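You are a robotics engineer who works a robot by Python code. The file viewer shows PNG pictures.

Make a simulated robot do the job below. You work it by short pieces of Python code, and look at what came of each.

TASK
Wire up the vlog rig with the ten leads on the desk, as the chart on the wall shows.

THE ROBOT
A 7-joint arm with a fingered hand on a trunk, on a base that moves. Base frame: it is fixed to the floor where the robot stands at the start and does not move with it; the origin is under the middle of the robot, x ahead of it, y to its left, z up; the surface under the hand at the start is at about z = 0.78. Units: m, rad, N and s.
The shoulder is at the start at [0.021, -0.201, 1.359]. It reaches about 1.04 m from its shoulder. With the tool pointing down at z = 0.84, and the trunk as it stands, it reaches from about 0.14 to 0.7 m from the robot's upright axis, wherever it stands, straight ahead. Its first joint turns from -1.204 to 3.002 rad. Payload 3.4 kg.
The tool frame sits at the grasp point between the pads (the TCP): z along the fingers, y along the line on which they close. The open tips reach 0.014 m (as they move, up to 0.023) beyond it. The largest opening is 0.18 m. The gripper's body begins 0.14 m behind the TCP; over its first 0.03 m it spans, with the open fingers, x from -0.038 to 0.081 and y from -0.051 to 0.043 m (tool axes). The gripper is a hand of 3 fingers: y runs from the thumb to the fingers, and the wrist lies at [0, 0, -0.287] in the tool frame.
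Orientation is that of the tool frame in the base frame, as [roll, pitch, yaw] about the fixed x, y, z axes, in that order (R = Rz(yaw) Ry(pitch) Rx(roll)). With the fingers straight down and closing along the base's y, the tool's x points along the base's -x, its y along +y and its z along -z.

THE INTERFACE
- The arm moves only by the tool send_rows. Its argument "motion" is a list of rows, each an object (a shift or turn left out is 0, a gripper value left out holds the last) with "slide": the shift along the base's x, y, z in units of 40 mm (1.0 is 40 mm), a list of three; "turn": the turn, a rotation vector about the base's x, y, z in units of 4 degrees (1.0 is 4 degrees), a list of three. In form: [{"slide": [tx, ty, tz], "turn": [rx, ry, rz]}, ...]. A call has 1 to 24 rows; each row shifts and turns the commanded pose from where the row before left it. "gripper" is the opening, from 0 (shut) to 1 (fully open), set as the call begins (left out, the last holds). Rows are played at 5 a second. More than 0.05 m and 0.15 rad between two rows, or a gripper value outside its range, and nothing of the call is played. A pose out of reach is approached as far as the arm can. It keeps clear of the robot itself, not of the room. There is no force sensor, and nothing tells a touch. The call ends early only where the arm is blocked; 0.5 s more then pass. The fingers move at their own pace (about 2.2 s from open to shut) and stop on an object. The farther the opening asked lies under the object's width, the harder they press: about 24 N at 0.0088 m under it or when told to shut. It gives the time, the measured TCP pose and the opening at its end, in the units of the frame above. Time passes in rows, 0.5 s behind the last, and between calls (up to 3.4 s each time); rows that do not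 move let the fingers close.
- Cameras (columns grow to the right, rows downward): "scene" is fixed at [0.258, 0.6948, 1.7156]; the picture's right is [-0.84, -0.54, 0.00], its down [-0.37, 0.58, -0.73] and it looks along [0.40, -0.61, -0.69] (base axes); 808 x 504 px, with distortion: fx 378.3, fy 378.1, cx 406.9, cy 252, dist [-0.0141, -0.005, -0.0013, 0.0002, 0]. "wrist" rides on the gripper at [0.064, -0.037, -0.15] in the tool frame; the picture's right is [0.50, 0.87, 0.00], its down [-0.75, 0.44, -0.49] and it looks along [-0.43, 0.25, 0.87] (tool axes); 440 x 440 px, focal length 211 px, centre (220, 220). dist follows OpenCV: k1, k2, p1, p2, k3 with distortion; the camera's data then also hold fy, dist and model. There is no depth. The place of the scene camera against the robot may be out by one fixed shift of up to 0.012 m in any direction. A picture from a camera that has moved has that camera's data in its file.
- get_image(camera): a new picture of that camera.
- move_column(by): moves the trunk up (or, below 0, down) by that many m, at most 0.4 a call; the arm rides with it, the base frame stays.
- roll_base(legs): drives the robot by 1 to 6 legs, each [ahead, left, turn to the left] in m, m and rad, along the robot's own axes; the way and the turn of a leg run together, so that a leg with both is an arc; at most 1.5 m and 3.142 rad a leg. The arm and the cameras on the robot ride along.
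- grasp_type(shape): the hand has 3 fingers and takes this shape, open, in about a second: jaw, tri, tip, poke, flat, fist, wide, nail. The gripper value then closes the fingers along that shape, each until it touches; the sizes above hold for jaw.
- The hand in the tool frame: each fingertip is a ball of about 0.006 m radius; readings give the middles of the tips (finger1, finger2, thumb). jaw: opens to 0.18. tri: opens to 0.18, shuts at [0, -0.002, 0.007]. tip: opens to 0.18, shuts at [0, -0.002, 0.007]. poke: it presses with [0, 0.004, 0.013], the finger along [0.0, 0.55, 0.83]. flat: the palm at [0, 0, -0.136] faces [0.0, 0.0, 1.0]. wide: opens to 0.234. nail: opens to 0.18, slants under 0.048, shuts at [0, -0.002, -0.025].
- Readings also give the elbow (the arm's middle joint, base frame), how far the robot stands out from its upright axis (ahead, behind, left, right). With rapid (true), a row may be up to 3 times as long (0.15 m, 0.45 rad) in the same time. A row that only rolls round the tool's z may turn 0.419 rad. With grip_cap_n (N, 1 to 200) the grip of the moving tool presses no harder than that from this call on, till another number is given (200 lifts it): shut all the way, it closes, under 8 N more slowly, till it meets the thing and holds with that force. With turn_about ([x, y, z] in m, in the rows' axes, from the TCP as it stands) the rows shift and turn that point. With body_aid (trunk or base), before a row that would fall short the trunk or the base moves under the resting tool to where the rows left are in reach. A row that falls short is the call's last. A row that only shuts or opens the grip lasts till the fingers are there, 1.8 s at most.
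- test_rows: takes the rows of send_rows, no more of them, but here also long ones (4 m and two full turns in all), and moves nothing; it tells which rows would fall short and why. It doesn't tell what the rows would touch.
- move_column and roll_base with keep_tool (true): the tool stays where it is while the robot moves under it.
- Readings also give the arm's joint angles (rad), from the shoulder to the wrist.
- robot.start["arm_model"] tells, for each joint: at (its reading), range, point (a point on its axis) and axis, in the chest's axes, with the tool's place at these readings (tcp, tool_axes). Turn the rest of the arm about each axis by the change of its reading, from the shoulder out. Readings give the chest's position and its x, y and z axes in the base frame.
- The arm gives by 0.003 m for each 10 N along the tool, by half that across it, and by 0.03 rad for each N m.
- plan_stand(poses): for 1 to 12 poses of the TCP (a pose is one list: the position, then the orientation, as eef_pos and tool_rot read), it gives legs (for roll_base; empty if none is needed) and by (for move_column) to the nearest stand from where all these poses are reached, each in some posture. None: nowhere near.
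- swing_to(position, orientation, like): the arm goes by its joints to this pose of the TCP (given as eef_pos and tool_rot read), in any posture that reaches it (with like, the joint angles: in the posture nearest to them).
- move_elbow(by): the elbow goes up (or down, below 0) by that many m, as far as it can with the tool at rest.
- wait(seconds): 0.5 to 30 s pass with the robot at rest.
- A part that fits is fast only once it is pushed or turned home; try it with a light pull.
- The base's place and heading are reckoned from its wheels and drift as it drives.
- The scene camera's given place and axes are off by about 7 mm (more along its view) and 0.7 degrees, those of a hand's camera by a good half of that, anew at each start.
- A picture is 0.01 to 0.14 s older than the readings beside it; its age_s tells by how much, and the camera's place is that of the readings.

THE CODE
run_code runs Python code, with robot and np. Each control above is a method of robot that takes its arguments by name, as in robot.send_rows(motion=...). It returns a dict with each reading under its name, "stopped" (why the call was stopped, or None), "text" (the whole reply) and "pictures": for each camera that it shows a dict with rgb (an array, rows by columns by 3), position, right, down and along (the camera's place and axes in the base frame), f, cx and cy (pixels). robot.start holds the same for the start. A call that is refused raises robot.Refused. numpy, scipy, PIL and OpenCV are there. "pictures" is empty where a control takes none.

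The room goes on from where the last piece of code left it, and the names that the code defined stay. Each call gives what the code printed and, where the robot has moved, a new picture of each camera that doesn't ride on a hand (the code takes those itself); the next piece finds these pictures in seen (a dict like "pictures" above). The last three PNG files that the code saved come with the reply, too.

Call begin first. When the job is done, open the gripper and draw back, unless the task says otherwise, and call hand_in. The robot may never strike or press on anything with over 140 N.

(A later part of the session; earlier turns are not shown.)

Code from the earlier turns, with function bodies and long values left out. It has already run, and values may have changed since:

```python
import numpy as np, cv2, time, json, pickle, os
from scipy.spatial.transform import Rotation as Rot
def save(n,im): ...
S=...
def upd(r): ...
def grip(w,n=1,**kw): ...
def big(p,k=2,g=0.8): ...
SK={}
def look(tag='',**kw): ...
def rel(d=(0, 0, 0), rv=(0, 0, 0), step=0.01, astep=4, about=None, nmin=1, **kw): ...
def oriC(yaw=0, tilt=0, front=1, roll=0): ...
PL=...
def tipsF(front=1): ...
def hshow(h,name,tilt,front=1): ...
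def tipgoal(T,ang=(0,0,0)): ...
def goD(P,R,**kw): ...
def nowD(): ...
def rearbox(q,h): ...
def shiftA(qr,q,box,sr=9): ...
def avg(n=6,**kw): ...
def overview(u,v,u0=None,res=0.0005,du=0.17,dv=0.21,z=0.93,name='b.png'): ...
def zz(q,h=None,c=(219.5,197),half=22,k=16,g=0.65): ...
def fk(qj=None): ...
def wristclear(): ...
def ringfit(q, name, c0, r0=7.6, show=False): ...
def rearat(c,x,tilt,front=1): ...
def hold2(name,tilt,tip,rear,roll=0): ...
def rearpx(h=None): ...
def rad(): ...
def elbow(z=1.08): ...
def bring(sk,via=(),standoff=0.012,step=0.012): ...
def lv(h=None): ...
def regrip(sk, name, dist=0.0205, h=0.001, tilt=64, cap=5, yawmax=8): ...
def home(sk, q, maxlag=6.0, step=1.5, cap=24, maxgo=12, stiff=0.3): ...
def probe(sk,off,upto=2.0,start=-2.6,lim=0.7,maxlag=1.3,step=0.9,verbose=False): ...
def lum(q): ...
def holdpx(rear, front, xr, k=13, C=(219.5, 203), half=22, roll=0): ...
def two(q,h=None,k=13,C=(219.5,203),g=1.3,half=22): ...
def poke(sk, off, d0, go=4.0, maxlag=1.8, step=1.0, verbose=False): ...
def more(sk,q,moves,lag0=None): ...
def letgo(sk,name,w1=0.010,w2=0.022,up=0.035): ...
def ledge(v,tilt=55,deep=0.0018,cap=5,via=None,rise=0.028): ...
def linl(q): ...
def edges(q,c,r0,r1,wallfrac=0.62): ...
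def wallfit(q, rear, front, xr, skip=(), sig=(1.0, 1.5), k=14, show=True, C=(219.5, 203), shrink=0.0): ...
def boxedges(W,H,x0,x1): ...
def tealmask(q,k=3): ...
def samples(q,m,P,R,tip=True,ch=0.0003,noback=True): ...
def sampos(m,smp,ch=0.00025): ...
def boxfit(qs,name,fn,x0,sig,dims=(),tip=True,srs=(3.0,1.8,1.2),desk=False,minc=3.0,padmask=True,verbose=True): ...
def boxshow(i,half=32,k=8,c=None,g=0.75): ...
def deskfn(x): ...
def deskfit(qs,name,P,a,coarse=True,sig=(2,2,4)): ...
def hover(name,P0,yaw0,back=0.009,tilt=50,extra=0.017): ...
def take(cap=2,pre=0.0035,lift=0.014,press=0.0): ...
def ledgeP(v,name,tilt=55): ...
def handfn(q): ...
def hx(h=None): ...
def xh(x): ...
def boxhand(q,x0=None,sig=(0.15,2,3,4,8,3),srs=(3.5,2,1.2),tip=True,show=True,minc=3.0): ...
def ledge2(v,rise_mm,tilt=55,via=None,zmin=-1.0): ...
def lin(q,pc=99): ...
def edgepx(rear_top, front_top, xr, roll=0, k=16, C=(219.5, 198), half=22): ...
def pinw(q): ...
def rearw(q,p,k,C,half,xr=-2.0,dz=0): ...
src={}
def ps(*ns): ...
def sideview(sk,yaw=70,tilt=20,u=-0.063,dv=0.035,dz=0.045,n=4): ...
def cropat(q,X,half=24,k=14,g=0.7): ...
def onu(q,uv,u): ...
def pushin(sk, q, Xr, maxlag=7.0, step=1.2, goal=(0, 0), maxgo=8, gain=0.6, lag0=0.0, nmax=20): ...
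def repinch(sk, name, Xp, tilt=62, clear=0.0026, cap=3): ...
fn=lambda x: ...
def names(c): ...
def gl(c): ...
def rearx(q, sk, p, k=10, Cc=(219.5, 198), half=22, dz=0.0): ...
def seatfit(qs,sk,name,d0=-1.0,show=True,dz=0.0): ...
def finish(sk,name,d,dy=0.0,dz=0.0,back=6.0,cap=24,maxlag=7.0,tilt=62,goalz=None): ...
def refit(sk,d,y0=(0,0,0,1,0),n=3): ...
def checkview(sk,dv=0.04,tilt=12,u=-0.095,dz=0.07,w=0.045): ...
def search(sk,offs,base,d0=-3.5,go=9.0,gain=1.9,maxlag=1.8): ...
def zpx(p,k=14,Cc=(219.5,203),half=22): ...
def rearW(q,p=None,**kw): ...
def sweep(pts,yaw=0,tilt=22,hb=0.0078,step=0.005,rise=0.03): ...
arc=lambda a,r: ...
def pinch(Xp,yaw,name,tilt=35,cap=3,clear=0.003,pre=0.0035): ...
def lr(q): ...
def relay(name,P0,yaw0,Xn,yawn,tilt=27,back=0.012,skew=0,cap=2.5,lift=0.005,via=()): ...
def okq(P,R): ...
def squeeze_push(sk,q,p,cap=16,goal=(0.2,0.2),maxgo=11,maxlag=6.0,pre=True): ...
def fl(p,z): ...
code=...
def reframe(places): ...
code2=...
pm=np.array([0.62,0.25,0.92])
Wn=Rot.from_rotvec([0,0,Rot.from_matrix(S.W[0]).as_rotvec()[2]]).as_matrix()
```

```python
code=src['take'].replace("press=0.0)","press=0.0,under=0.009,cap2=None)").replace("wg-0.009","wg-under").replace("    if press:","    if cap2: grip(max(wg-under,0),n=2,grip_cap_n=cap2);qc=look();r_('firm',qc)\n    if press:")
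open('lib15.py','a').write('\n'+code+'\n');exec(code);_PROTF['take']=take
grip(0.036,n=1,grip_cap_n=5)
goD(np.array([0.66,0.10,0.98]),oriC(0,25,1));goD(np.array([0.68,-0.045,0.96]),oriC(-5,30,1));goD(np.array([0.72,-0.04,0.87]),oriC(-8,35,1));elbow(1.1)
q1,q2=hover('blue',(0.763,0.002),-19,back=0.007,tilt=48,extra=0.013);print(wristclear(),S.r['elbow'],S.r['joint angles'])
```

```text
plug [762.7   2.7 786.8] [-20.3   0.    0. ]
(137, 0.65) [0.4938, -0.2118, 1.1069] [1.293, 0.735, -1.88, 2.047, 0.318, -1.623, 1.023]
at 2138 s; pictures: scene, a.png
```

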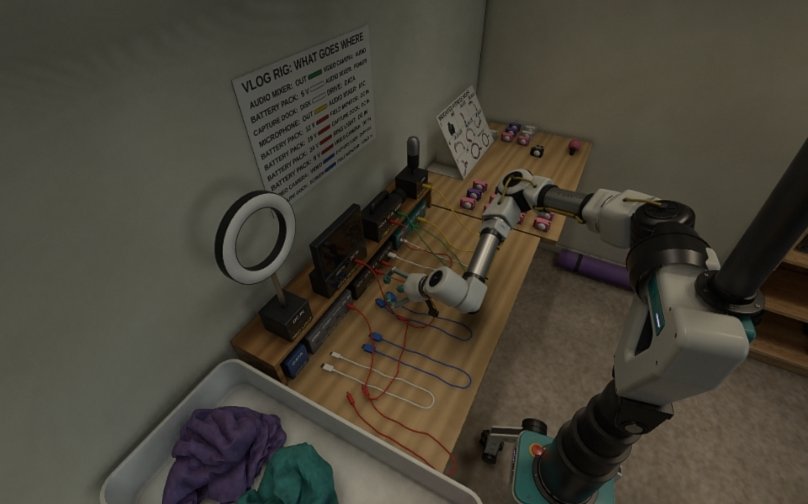

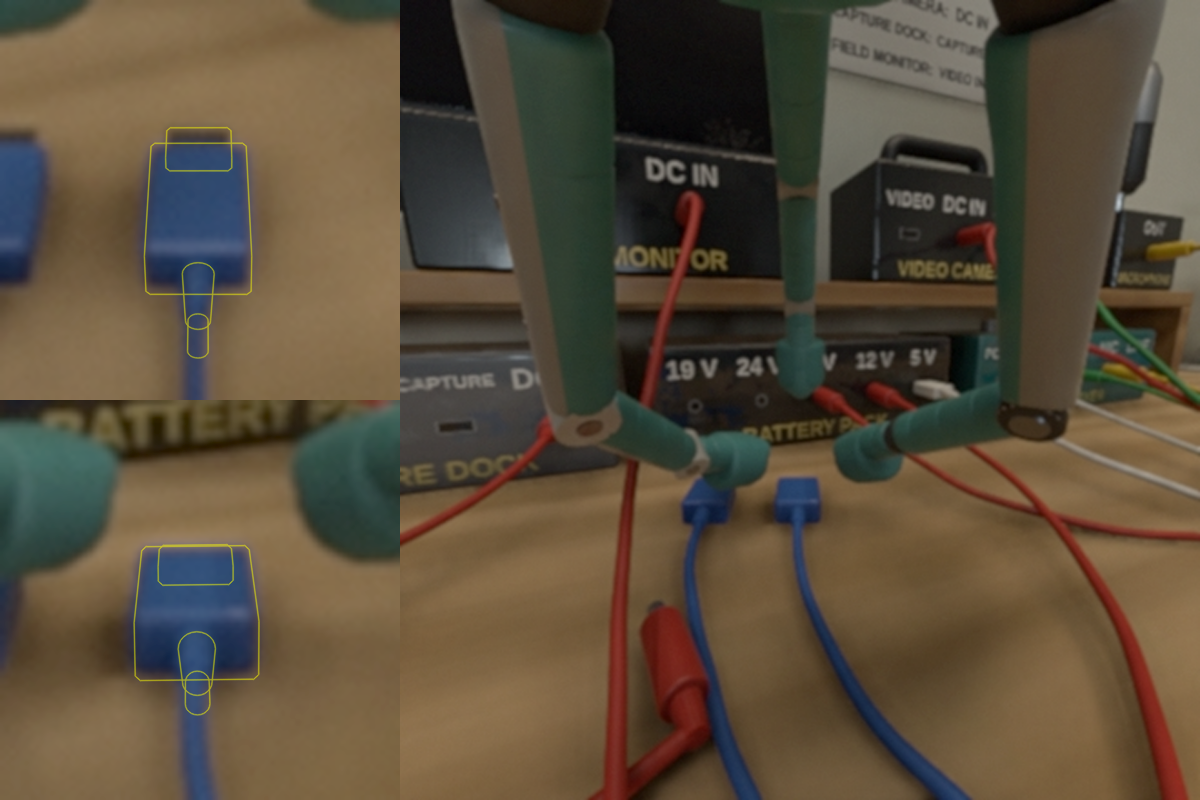

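```python
for n in ['take','hover','boxhand','bring','poke','pushin','letgo','finish','checkview','seatfit','send','goD','search']:
    try:
        ps(n)
    except Exception as e:
        print(n,'ERR',e)
```

```text
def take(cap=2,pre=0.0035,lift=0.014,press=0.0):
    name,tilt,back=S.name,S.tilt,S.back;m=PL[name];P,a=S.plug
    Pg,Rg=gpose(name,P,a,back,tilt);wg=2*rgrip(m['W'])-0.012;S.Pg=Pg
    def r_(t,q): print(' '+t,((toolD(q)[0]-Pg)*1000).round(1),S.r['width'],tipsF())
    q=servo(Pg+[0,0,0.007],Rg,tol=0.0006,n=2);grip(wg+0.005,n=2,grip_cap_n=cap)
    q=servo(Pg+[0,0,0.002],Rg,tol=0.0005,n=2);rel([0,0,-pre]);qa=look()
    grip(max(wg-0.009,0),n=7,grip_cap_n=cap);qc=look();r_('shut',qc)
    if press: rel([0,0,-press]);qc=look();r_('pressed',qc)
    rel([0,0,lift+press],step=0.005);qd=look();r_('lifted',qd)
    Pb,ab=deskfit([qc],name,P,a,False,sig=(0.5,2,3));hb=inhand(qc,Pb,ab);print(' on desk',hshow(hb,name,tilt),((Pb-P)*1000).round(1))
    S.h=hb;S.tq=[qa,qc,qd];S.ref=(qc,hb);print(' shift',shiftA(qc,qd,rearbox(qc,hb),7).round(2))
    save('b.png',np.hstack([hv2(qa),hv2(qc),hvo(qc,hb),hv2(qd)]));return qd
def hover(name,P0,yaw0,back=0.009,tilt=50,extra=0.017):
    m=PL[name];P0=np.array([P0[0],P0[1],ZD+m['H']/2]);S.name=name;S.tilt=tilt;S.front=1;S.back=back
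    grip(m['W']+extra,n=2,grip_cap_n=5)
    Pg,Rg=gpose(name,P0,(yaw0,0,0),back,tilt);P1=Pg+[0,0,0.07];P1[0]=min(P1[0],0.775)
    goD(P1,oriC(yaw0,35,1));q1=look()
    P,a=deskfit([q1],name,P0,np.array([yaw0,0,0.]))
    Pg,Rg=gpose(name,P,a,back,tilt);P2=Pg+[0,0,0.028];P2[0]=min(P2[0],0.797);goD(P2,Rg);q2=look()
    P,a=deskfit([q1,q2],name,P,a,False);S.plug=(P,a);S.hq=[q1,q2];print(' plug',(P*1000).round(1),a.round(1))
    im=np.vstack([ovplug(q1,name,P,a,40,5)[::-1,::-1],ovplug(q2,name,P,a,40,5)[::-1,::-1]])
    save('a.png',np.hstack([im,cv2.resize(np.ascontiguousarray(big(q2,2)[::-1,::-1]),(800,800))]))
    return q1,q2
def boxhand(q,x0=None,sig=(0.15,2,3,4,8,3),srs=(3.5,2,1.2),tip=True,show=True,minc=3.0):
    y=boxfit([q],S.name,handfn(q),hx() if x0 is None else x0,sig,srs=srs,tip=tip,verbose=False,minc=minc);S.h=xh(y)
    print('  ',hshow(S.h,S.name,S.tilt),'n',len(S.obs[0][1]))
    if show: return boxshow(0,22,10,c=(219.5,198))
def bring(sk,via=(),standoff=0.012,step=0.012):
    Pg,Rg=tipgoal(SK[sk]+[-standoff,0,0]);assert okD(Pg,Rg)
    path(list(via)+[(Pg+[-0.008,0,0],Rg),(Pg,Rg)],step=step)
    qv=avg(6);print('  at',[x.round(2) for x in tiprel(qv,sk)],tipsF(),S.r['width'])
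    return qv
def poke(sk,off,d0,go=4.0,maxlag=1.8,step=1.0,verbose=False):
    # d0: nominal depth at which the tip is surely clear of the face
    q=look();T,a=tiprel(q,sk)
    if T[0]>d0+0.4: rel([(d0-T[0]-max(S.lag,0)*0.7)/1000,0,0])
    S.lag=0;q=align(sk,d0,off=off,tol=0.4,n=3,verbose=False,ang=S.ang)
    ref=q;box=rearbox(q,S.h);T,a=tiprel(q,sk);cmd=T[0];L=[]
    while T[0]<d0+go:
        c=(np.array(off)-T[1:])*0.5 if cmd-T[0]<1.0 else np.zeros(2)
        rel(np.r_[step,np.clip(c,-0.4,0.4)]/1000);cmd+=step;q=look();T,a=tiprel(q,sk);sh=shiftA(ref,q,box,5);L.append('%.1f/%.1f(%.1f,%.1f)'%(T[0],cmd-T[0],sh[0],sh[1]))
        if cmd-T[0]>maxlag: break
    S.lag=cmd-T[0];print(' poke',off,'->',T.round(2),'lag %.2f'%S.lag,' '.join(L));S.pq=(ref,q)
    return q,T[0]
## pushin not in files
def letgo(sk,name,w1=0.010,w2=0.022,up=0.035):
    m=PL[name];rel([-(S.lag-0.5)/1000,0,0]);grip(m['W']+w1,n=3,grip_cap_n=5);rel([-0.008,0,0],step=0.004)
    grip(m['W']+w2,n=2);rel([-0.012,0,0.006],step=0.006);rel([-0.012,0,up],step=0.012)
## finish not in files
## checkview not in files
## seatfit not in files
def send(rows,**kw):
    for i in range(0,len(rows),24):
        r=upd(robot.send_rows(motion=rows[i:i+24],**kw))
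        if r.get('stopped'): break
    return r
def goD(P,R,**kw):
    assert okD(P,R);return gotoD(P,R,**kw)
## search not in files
at 2138 s; pictures: none, as the robot has not moved
```

```python
import inspect,glob,os,re
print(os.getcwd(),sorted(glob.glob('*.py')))
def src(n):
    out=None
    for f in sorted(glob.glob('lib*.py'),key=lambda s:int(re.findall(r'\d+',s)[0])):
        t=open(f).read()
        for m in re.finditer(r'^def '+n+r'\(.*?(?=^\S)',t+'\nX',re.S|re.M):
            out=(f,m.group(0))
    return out
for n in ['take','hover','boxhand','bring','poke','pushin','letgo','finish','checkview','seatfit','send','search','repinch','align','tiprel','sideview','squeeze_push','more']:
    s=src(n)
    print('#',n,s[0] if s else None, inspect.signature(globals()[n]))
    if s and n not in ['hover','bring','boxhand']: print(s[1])
```

```text
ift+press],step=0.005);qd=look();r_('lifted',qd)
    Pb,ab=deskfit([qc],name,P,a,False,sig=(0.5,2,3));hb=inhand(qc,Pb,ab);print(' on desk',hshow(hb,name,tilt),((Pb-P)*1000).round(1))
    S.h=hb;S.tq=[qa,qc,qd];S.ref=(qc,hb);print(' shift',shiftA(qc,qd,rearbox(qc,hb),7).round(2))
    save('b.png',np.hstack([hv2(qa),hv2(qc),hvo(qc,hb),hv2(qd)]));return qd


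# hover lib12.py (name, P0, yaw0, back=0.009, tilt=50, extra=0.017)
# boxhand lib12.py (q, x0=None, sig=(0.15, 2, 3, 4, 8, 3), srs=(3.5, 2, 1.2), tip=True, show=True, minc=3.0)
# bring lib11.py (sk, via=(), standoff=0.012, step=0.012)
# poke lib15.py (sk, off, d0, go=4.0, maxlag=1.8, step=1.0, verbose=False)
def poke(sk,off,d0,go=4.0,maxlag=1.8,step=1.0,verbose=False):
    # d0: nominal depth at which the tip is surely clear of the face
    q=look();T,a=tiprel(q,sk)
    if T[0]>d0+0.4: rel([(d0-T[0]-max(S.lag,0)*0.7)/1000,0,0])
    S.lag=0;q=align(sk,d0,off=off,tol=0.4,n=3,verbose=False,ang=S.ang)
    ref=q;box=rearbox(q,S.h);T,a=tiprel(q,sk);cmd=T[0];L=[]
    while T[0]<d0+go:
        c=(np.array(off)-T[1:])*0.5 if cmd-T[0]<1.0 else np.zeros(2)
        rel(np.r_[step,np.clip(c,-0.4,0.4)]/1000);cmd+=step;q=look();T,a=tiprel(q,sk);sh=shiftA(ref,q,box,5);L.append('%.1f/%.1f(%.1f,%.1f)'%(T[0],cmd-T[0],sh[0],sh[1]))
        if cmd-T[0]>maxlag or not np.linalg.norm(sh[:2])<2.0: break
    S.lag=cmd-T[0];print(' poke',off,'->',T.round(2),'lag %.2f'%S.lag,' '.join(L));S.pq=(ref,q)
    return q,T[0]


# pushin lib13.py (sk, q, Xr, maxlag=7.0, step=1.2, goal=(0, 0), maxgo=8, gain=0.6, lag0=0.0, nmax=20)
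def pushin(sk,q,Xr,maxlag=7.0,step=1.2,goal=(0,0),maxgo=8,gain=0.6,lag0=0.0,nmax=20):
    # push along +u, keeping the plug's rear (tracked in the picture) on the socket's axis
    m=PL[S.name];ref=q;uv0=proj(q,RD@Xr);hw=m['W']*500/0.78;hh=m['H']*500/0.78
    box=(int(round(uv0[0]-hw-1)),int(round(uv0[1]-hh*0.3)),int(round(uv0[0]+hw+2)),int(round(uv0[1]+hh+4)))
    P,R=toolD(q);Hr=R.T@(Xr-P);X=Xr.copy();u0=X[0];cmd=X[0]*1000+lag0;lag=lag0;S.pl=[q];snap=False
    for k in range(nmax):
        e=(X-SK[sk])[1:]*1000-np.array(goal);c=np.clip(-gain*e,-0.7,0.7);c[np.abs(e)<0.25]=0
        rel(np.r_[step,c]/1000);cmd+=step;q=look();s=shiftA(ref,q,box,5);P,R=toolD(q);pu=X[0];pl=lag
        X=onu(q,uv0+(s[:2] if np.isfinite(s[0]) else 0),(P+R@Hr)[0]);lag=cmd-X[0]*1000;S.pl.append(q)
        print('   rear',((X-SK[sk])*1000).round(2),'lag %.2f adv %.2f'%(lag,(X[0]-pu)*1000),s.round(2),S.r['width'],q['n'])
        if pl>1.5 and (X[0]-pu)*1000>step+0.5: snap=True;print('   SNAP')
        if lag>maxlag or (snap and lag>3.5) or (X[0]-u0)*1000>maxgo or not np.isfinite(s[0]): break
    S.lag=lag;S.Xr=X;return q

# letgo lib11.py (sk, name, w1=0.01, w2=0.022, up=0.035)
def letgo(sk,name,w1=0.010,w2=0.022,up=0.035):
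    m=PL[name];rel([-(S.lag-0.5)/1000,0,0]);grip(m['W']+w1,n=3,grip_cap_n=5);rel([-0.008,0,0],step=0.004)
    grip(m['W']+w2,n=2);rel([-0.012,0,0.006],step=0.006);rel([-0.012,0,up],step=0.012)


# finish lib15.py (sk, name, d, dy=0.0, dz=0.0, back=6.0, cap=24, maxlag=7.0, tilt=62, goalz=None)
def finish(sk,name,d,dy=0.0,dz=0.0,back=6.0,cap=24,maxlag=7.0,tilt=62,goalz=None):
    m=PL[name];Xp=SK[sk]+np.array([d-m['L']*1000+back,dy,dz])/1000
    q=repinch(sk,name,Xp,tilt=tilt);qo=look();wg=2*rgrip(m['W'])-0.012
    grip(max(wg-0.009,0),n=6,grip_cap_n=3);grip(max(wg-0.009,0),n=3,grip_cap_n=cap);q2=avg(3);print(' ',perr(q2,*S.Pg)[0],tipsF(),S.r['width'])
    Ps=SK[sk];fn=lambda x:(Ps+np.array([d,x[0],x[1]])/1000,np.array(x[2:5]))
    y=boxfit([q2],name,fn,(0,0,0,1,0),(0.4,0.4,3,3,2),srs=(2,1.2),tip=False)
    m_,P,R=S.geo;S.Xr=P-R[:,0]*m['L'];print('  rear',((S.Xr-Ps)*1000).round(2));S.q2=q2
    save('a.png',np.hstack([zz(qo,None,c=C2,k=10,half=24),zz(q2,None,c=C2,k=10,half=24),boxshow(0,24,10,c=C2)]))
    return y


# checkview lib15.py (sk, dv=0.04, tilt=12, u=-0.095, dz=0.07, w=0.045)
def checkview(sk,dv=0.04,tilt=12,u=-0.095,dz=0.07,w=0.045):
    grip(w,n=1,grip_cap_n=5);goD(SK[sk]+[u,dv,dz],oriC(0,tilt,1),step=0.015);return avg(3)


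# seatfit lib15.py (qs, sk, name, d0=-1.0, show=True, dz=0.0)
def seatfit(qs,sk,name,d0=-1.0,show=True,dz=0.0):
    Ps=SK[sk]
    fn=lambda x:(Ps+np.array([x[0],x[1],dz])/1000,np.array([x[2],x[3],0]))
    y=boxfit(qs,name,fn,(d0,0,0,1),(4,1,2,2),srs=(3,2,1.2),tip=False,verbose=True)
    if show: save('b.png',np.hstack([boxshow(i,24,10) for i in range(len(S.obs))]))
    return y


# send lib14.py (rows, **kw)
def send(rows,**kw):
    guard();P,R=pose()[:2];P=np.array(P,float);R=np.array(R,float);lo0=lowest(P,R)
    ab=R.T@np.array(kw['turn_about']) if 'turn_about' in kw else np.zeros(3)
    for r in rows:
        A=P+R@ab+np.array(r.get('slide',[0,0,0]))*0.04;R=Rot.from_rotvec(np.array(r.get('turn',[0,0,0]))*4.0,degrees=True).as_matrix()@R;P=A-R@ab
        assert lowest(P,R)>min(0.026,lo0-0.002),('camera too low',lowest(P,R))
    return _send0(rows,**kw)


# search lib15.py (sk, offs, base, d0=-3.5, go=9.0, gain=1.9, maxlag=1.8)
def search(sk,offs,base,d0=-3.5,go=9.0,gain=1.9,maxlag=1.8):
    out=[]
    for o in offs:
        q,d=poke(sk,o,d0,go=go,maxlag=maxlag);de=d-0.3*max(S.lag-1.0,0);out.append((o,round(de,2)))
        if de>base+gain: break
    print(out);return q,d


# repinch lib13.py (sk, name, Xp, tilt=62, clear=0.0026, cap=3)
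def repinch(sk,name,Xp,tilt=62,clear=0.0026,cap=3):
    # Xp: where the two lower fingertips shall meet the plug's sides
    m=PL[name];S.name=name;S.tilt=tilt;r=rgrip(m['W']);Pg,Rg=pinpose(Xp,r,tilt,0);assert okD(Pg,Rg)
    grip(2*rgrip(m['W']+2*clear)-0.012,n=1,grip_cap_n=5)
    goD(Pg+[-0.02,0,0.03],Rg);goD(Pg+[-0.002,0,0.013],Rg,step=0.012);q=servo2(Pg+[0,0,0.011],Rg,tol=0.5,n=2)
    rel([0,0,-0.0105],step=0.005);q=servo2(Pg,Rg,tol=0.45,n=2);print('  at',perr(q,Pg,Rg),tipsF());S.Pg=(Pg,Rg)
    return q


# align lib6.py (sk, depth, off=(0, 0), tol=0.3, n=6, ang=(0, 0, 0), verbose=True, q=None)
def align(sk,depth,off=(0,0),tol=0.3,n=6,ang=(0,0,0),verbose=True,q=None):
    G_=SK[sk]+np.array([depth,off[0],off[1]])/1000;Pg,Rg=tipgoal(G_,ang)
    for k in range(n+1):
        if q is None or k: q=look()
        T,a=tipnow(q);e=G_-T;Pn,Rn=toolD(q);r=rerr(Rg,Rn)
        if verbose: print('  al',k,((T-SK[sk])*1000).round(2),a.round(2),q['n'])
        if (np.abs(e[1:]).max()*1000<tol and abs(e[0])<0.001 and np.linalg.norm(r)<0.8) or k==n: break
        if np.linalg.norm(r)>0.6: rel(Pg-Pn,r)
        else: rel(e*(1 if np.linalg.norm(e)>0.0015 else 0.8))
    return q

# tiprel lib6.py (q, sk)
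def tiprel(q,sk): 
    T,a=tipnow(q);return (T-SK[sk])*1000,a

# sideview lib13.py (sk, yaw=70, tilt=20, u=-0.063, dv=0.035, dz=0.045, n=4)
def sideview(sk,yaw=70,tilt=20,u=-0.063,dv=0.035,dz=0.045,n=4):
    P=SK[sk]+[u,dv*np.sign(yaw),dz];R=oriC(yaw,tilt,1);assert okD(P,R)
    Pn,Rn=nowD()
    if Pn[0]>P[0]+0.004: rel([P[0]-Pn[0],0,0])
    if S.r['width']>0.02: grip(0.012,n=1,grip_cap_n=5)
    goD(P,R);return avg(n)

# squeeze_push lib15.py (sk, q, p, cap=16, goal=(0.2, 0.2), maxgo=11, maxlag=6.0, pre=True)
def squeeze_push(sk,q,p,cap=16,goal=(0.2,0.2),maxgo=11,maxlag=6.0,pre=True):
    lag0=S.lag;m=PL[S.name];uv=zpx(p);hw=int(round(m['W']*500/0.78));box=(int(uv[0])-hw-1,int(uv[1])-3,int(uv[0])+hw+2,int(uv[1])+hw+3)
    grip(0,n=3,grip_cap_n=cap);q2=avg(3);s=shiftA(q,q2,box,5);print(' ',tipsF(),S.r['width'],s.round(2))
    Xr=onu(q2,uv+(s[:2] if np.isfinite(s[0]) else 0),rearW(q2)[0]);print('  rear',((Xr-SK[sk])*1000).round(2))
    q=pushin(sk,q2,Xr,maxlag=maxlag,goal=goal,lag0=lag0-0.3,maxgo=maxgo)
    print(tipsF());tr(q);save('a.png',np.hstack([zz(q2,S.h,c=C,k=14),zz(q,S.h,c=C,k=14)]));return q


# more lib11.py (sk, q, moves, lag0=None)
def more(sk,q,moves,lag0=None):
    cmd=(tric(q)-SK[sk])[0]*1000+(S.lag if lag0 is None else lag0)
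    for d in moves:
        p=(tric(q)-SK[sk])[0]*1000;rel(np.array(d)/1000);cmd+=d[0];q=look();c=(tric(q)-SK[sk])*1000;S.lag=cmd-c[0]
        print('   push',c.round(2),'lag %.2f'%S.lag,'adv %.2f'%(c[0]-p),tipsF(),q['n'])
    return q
at 2138 s; pictures: none, as the robot has not moved
```

```python
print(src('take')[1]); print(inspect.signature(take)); print(PL['blue']); print(S.plug, S.name,S.tilt,S.back)
q=look()
save('a.png',np.ascontiguousarray(big(q,2)[::-1,::-1]))
print(nowD()[0], S.r['width'])
```

```text
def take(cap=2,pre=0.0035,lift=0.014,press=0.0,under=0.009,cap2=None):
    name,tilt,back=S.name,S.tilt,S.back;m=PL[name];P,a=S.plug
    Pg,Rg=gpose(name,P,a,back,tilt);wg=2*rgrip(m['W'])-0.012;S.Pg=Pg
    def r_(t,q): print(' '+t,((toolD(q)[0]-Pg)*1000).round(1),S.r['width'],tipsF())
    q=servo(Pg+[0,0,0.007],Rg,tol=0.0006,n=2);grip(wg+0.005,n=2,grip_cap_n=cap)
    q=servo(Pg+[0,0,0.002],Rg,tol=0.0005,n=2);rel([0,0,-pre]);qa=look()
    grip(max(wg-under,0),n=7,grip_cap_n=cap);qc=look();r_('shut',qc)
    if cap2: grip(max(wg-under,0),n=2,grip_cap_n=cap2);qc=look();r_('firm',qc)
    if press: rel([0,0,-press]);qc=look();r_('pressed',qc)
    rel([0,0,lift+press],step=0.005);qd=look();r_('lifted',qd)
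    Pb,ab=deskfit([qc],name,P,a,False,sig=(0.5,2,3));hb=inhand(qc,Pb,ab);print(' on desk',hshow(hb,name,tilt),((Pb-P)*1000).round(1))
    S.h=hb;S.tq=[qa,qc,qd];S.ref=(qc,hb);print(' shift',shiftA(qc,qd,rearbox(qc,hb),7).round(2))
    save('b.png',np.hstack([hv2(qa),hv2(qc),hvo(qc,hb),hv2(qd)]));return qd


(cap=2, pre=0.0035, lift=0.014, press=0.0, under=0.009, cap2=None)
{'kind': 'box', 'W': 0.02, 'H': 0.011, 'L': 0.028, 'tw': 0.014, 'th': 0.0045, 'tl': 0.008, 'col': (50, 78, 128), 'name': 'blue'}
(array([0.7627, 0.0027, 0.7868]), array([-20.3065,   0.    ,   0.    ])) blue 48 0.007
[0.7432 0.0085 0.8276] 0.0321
at 2138 s; pictures: a.png
```

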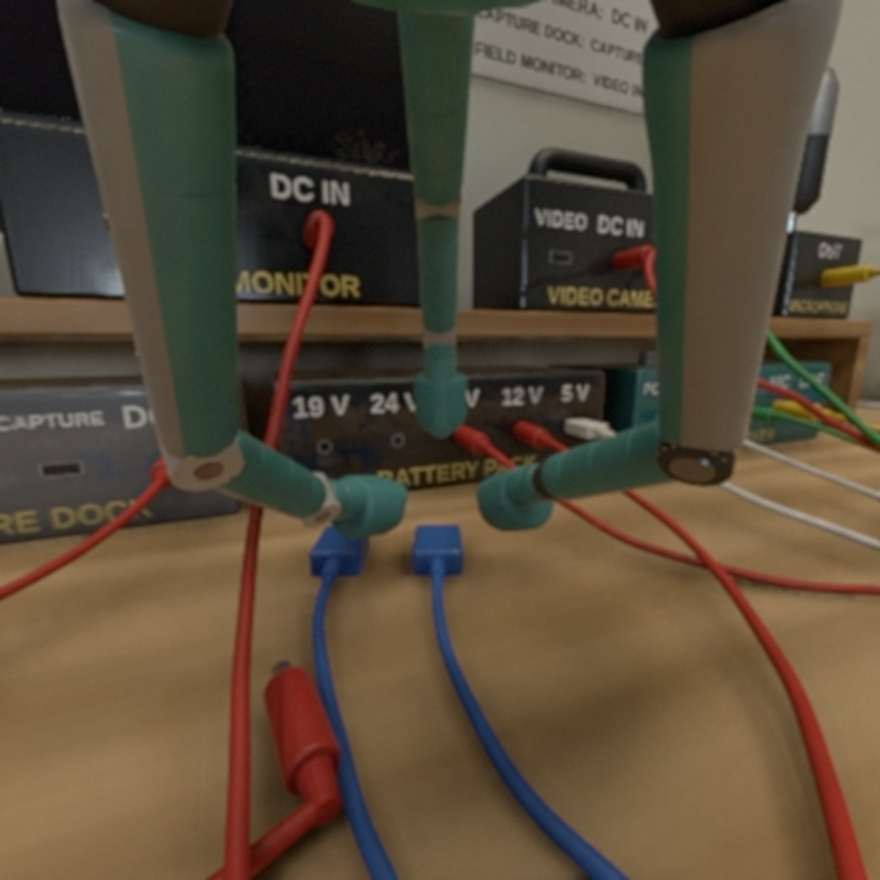

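```python
PL['blue']['L']=0.027
qd=take(cap=3,pre=0.004,cap2=10)
im=boxhand(qd)
save('a.png',np.hstack([cv2.resize(np.ascontiguousarray(big(qd,2)[::-1,::-1]),(660,660)),cv2.resize(im,(660,660))]))
```

```text
shut [-0.9 -0.8 -1.2] 0.0209 [[-7.3, -16.1, 8.3], [10.8, -0.2, 4.6], [-7.6, 13.7, 6.9]]
 firm [-0.9 -0.3 -2.1] 0.0182 [[-4.4, -15.6, 7.4], [4.0, 0.1, 3.6], [-7.1, 12.1, 5.5]]
 lifted [-0.3  0.2 10.8] 0.0177 [[-5.0, -15.4, 7.5], [7.0, 0.0, 5.5], [-7.8, 12.3, 6.9]]
 on desk tip [ 29.51  -2.15 -11.3 ] rear [ -5.21   2.25 -11.3 ] ang [-7.24  0.   -0.11] [ 1.1 -2.3  0. ]
 shift [-0.74 -0.61  0.95]
   tip [ 29.52  -0.19 -15.2 ] rear [ -5.22   2.36 -11.77] ang [-4.2  -5.62  5.03] n 93
at 2146 s; pictures: scene, b.png, a.png
```

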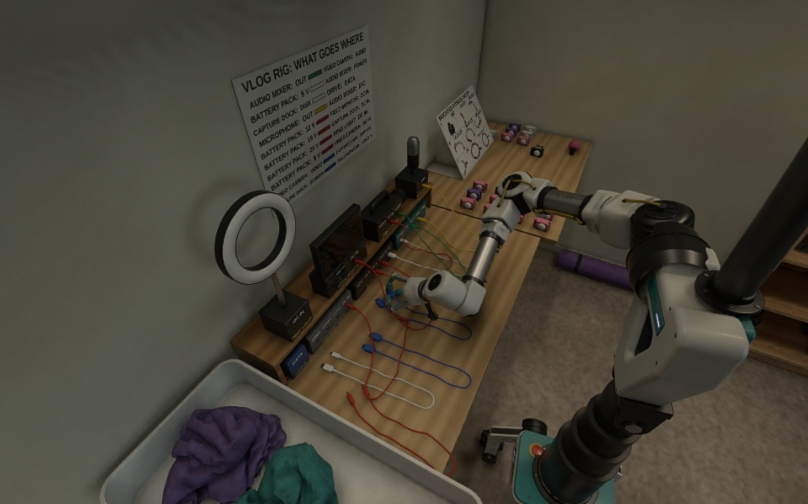

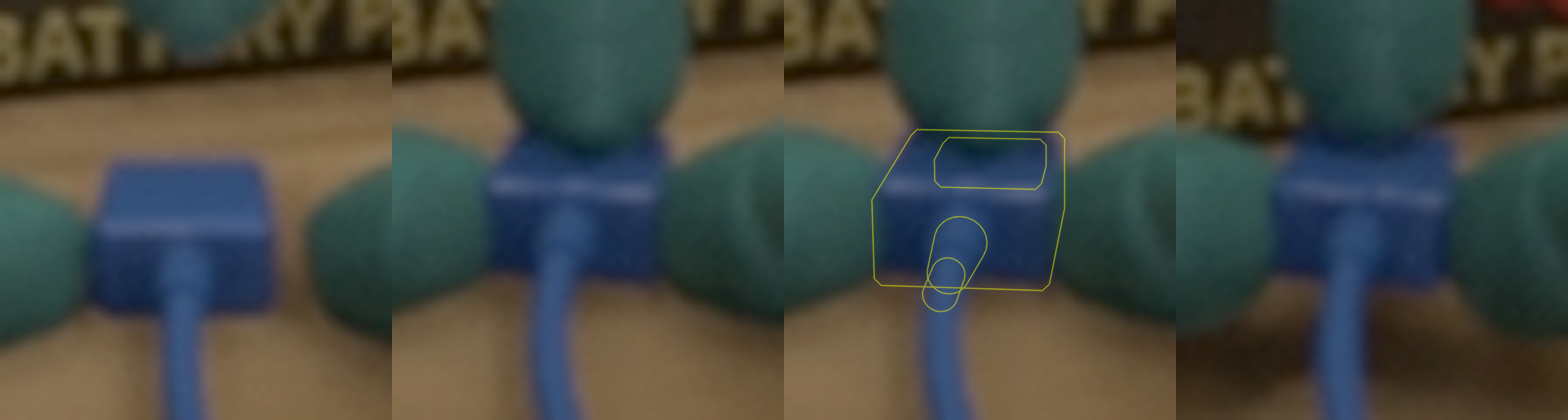

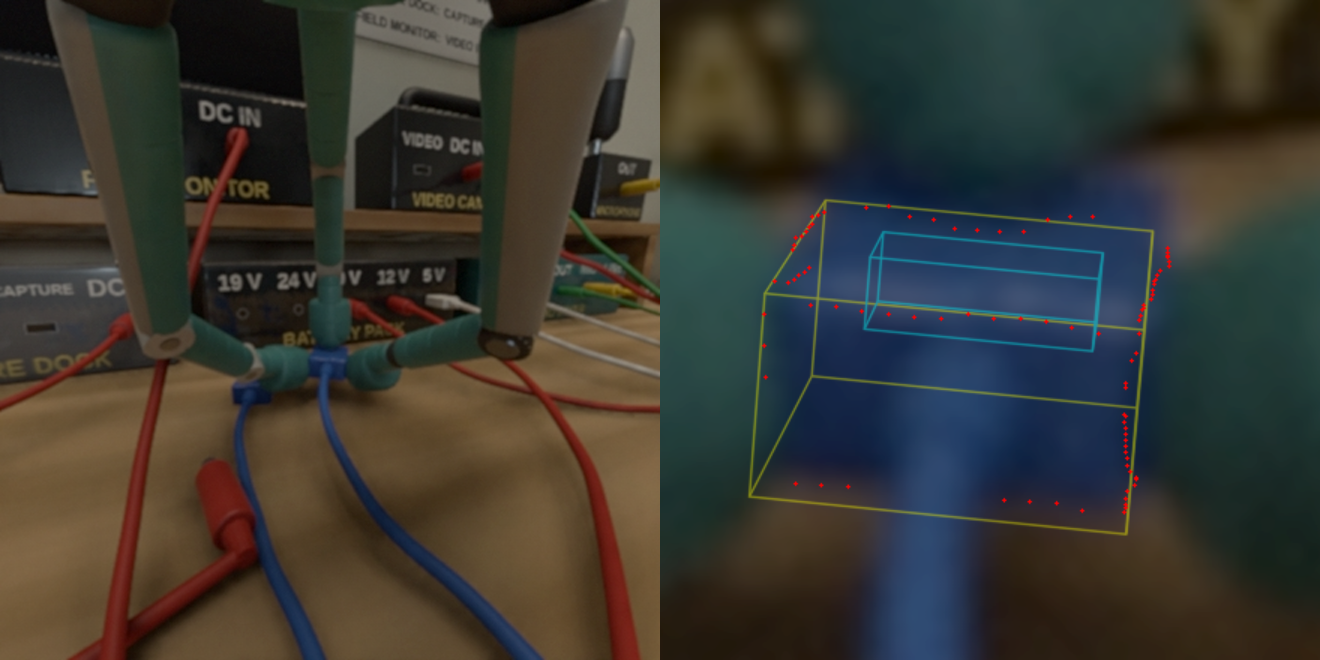

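```python
S.h=S.ref[1]
rel([-0.025,-0.015,0.012],step=0.008)
q=avg(6)
print(tipsF(),S.r['width'],shiftA(S.ref[0],q,rearbox(*S.ref),7).round(2))
x0=hx();print(x0.round(2))
im=boxhand(q,x0=x0+[0,-0.3,0.3,0,0,0],srs=(1.6,1.2,1.0),sig=(0.15,1.5,2,3,5,2))
save('a.png',np.hstack([zz(q,None,c=(219.5,198),k=14,half=22),cv2.resize(im,(616,616))]))
```

```text
[[-5.0, -15.4, 7.5], [7.0, 0.0, 5.5], [-7.8, 12.3, 6.9]] 0.0177 [-0.7  -0.05  0.93]
[ 21.58  -1.15 -11.3   -7.24   0.    -0.11]
   tip [29.53 -2.63 -9.88] rear [ -5.11   2.05 -11.55] ang [-7.69  2.72  4.73] n 77
at 2147 s; pictures: scene, a.png
```

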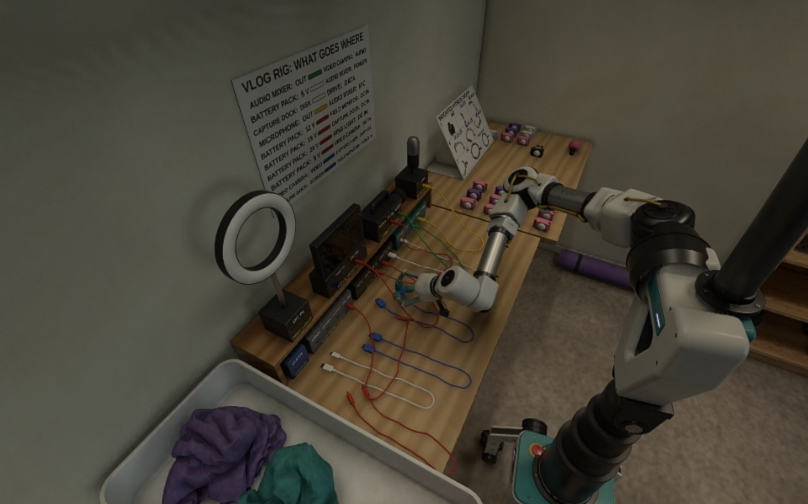

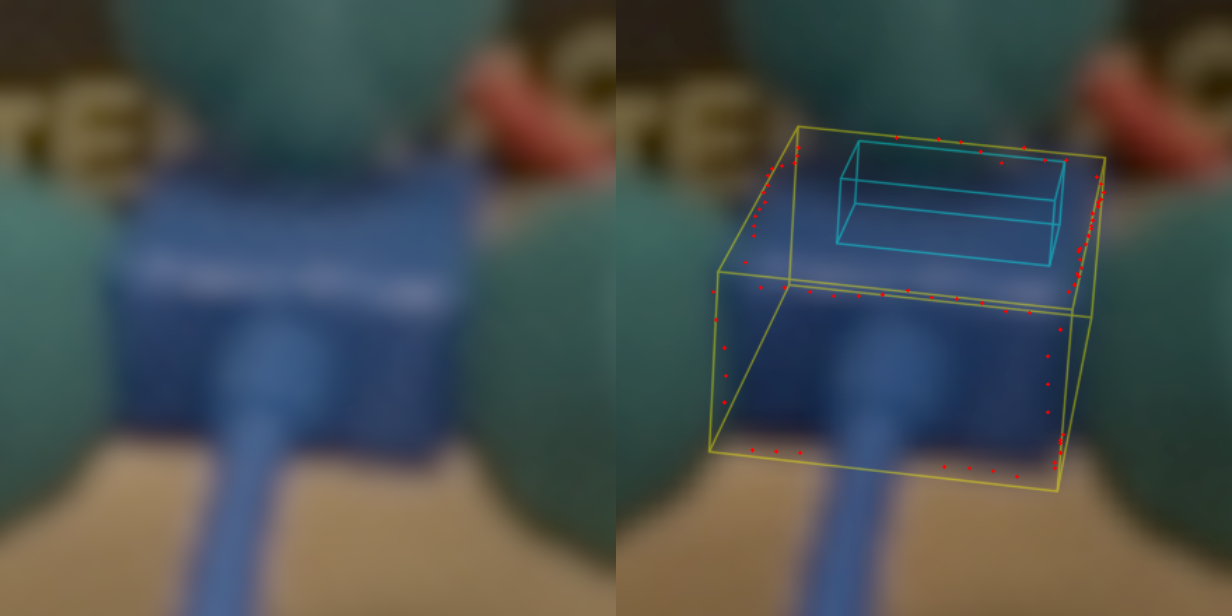

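```python
P,R=nowD();print(P)
goD(np.array([0.715,-0.025,0.85]),oriC(-10,22,1),step=0.012)
q=avg(6)
print(tipsF(),S.r['width'],shiftA(S.ref[0],q,rearbox(*S.ref),7).round(2))
y=boxfit([q],'blue',handfn(q),hx(),(0.15,1.5,2,4,6,4),dims=('W','H'),srs=(2.2,1.5,1.0),tip=False)
S.h=xh(y);print(hshow(S.h,'blue',48))
im=boxshow(0,22,14,c=(219.5,198))
save('a.png',np.hstack([zz(q,None,c=(219.5,198),k=14,half=22),im]))
save('b.png',np.ascontiguousarray(big(q,2)[::-1,::-1]))
```

```text
[ 0.7176 -0.0066  0.8222]
[[-5.0, -15.4, 7.5], [7.0, 0.0, 5.5], [-7.8, 12.3, 6.9]] 0.0172 [-1.13 -1.04  0.65]
 boxfit [21.62 -1.25 -9.92 -6.42  2.31  5.53] {'W': 19.75, 'H': 12.04} sd [0.15 0.13 0.26 0.52 0.67 0.75 0.16 0.22] n 87 med 0.33
tip [29.56 -2.14 -9.6 ] rear [ -5.19   1.77 -11.01] ang [-6.42  2.31  5.53]
at 2149 s; pictures: scene, a.png, b.png
```

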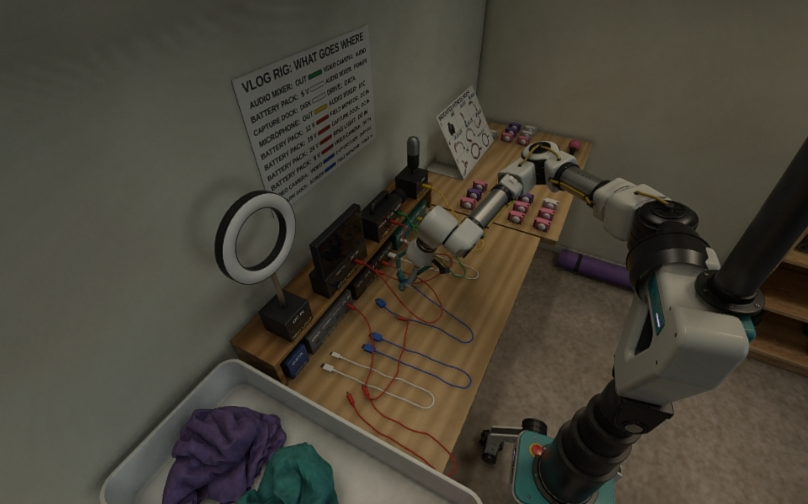

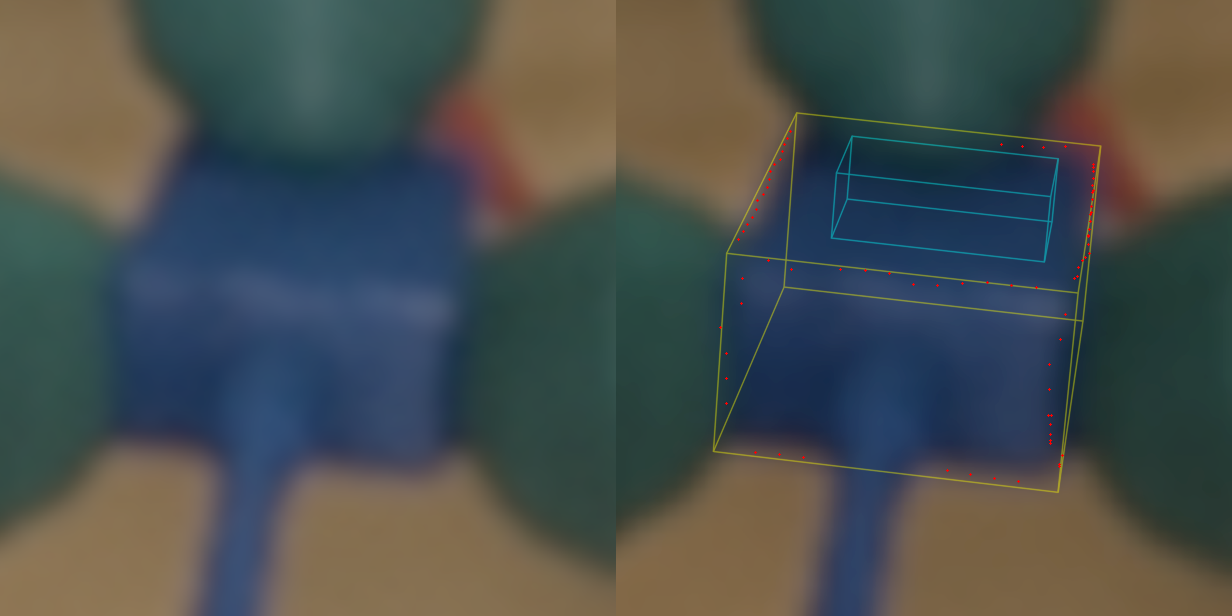

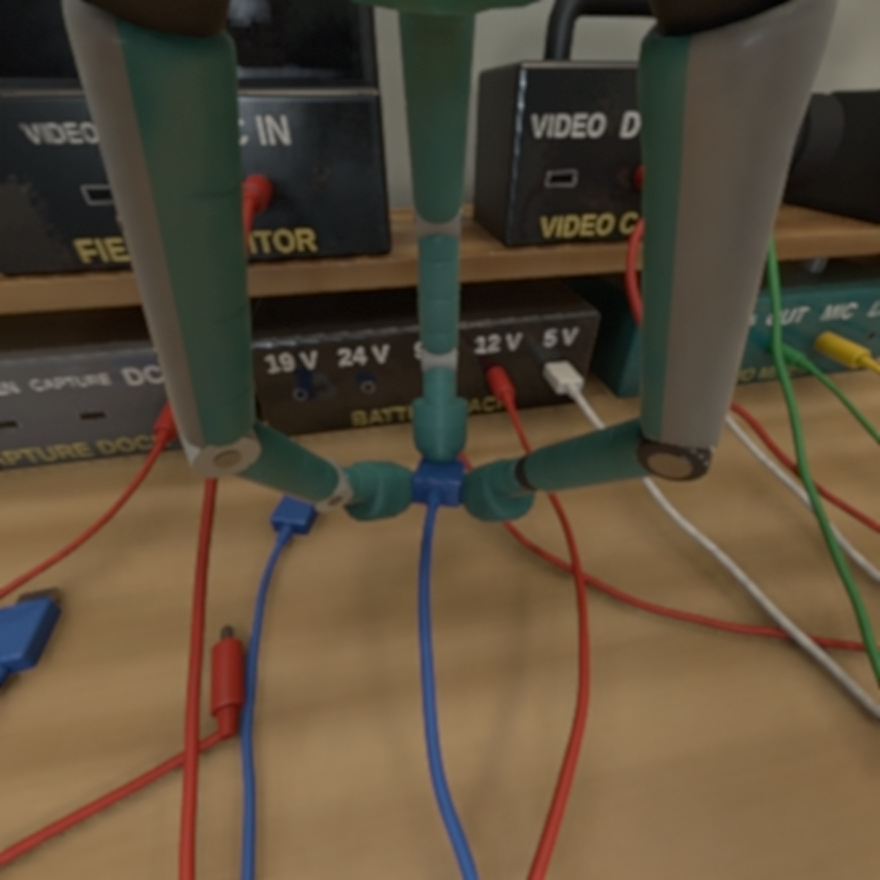

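```python
sk='cam.VIDEO';S.ang=(0,0,0)
Pg,Rg=tipgoal(SK[sk]+[-0.012,0,0]);print(Pg,SK[sk])
via=[(np.array([0.735,-0.05,0.90]),oriC(0,38,1)),(np.array([0.755,-0.095,0.94]),Rg)]
for P,R in via: print(okq(P,R))
qv=bring(sk,via)
print(shiftA(q,qv,rearbox(q,S.h),7).round(2))
save('a.png',np.hstack([zz(qv,S.h,c=(219.5,198),k=14,half=22),zz(qv,None,c=(219.5,198),k=7,half=44)]))
save('b.png',np.ascontiguousarray(big(qv,2)[::-1,::-1]))
```

```text
[ 0.805  -0.1181  0.9425] [ 0.8462 -0.118   0.9316]
True
True
  at [array([-13.89,   0.3 ,   0.86]), array([-0.1 ,  0.03,  0.13])] [[-5.0, -15.4, 7.5], [7.0, 0.0, 5.5], [-7.8, 12.3, 6.9]] 0.0172
[0.56 0.57 0.73]
at 2153 s; pictures: scene, a.png, b.png
```

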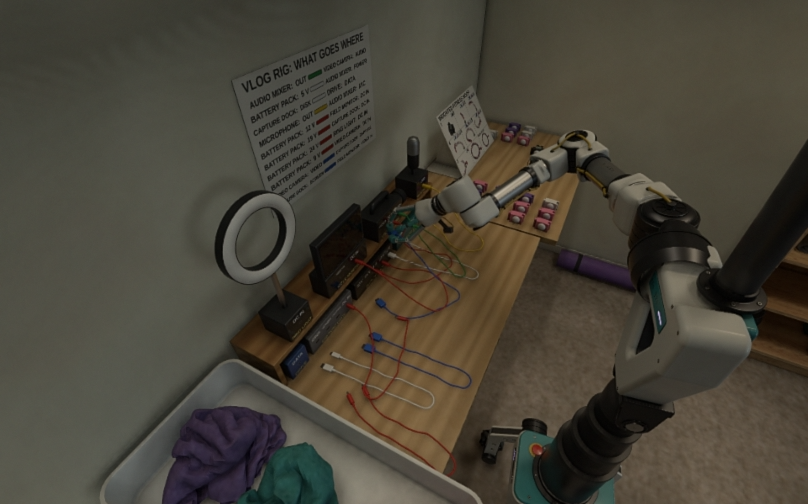

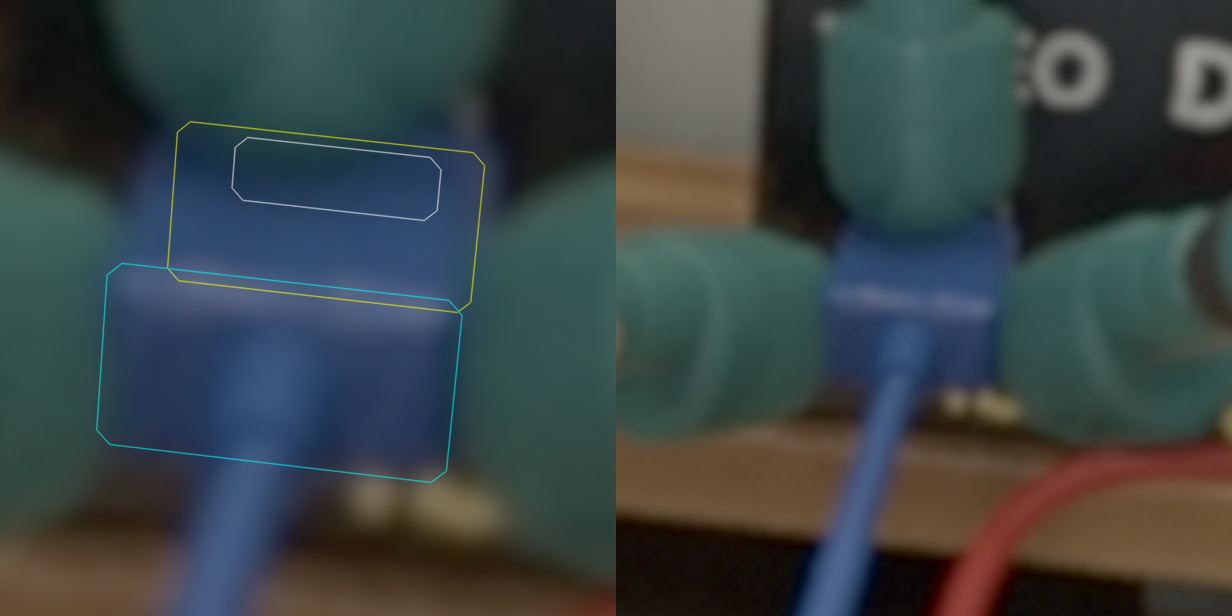

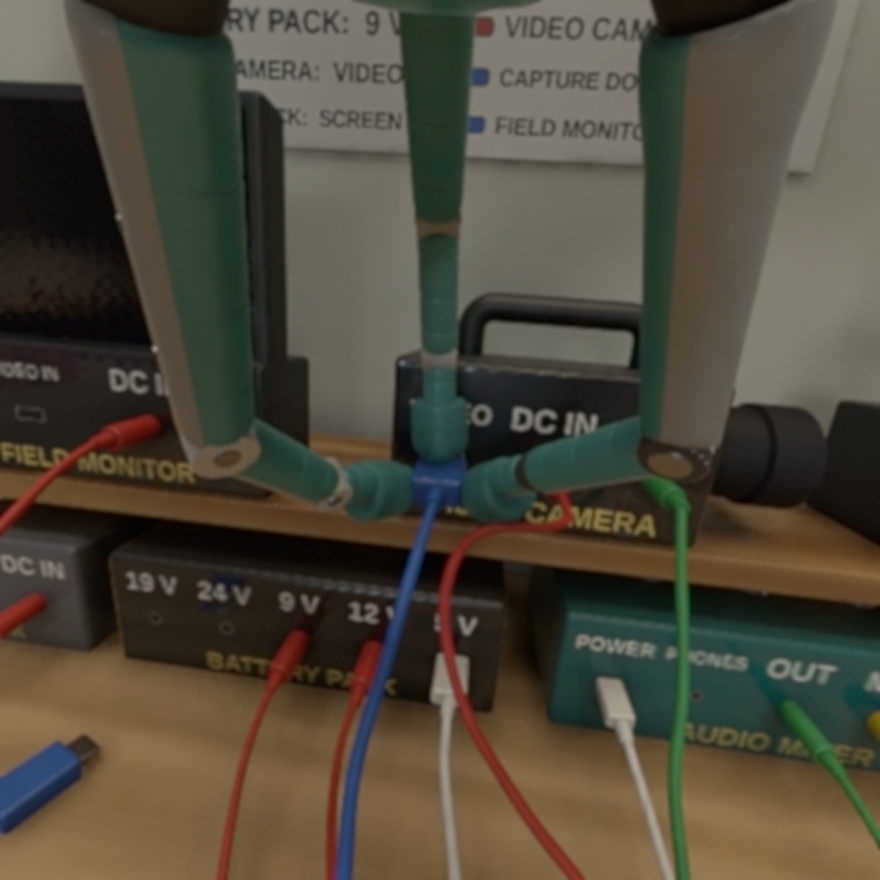

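```python
PL['blue']['H']=0.0115
h0=S.h
im=boxhand(qv,srs=(1.5,1.0),sig=(0.15,1,1,2,2,2),tip=False)
S.lag=0
q,d=poke(sk,(0,0),-3.5,go=8.0,maxlag=1.8)
save('a.png',np.hstack([cv2.resize(im,(616,616)),zz(q,S.h,c=(219.5,198),k=14,half=22)]))
```

```text
tip [29.49 -3.33 -8.9 ] rear [ -4.99   2.35 -10.82] ang [-9.35  3.15  6.5 ] n 81
 poke (0, 0) -> [ 0.93 -0.14  0.21] lag 2.36 -1.9/0.2(-0.0,-0.1) -1.8/1.1(0.0,-0.1) -1.0/1.3(0.0,-0.1) -0.1/1.4(-0.1,-0.3) 0.6/1.7(-0.7,-1.3) 0.9/2.4(-1.1,-2.1)
at 2157 s; pictures: scene, a.png
```

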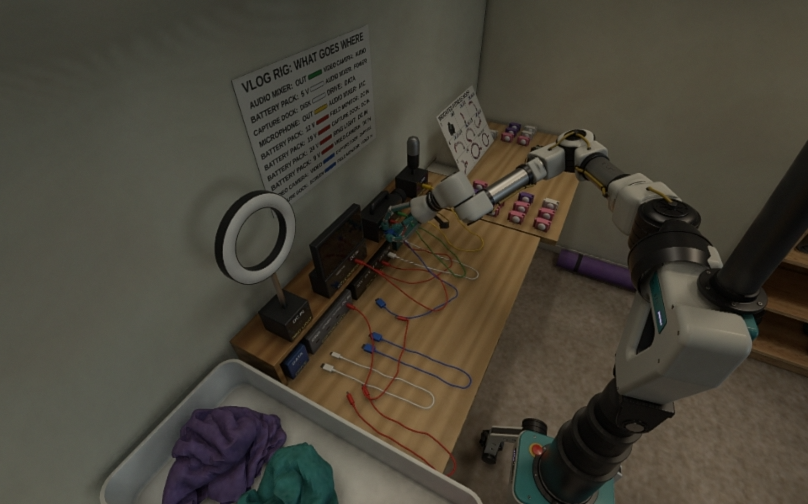

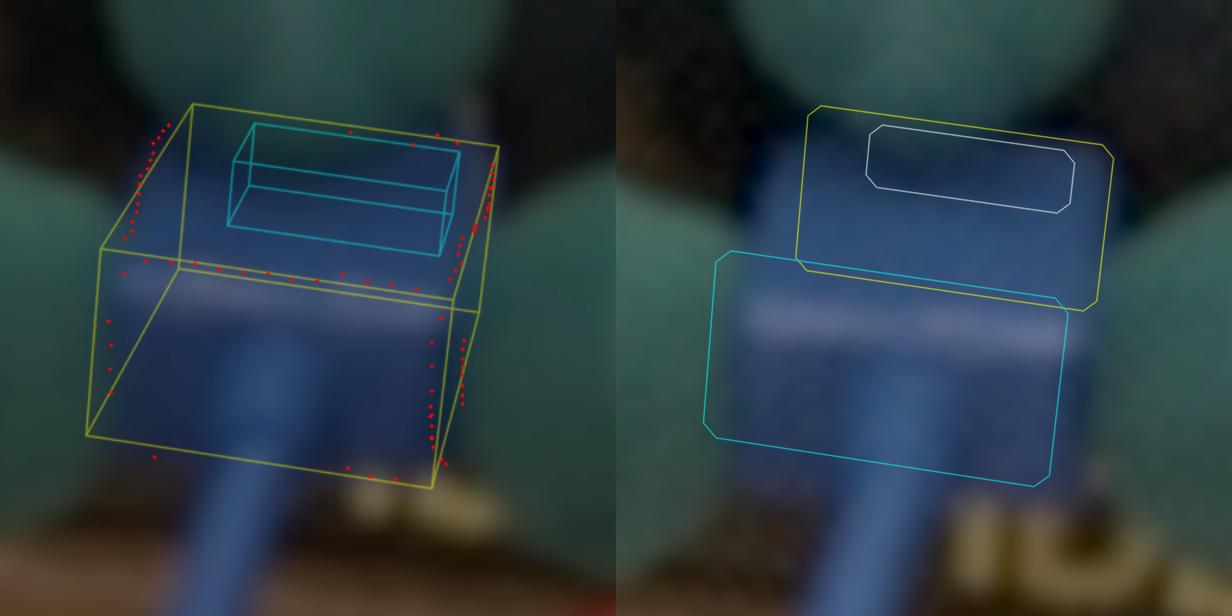

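```python
rel([-0.016,0,0],step=0.004);S.lag=0
qb=avg(6);print(tipsF(),S.r['width'],shiftA(qv,qb,rearbox(qv,h0),7).round(2))
rel([-0.03,0,0.0],step=0.008)
rel([0,0,-0.02],step=0.008)
qs_=avg(6)
save('a.png',np.hstack([zz(qb,h0,c=(219.5,198),k=14,half=22),zz(qs_,h0,c=(219.5,198),k=14,half=22)]))
save('b.png',np.ascontiguousarray(big(qs_,2)[::-1,::-1]))
```

```text
[[-3.9, -15.6, 7.7], [8.1, 0.0, 4.7], [-7.6, 12.9, 7.1]] 0.0176 [ 0.89 -0.03  0.96]
at 2161 s; pictures: scene, a.png, b.png
```

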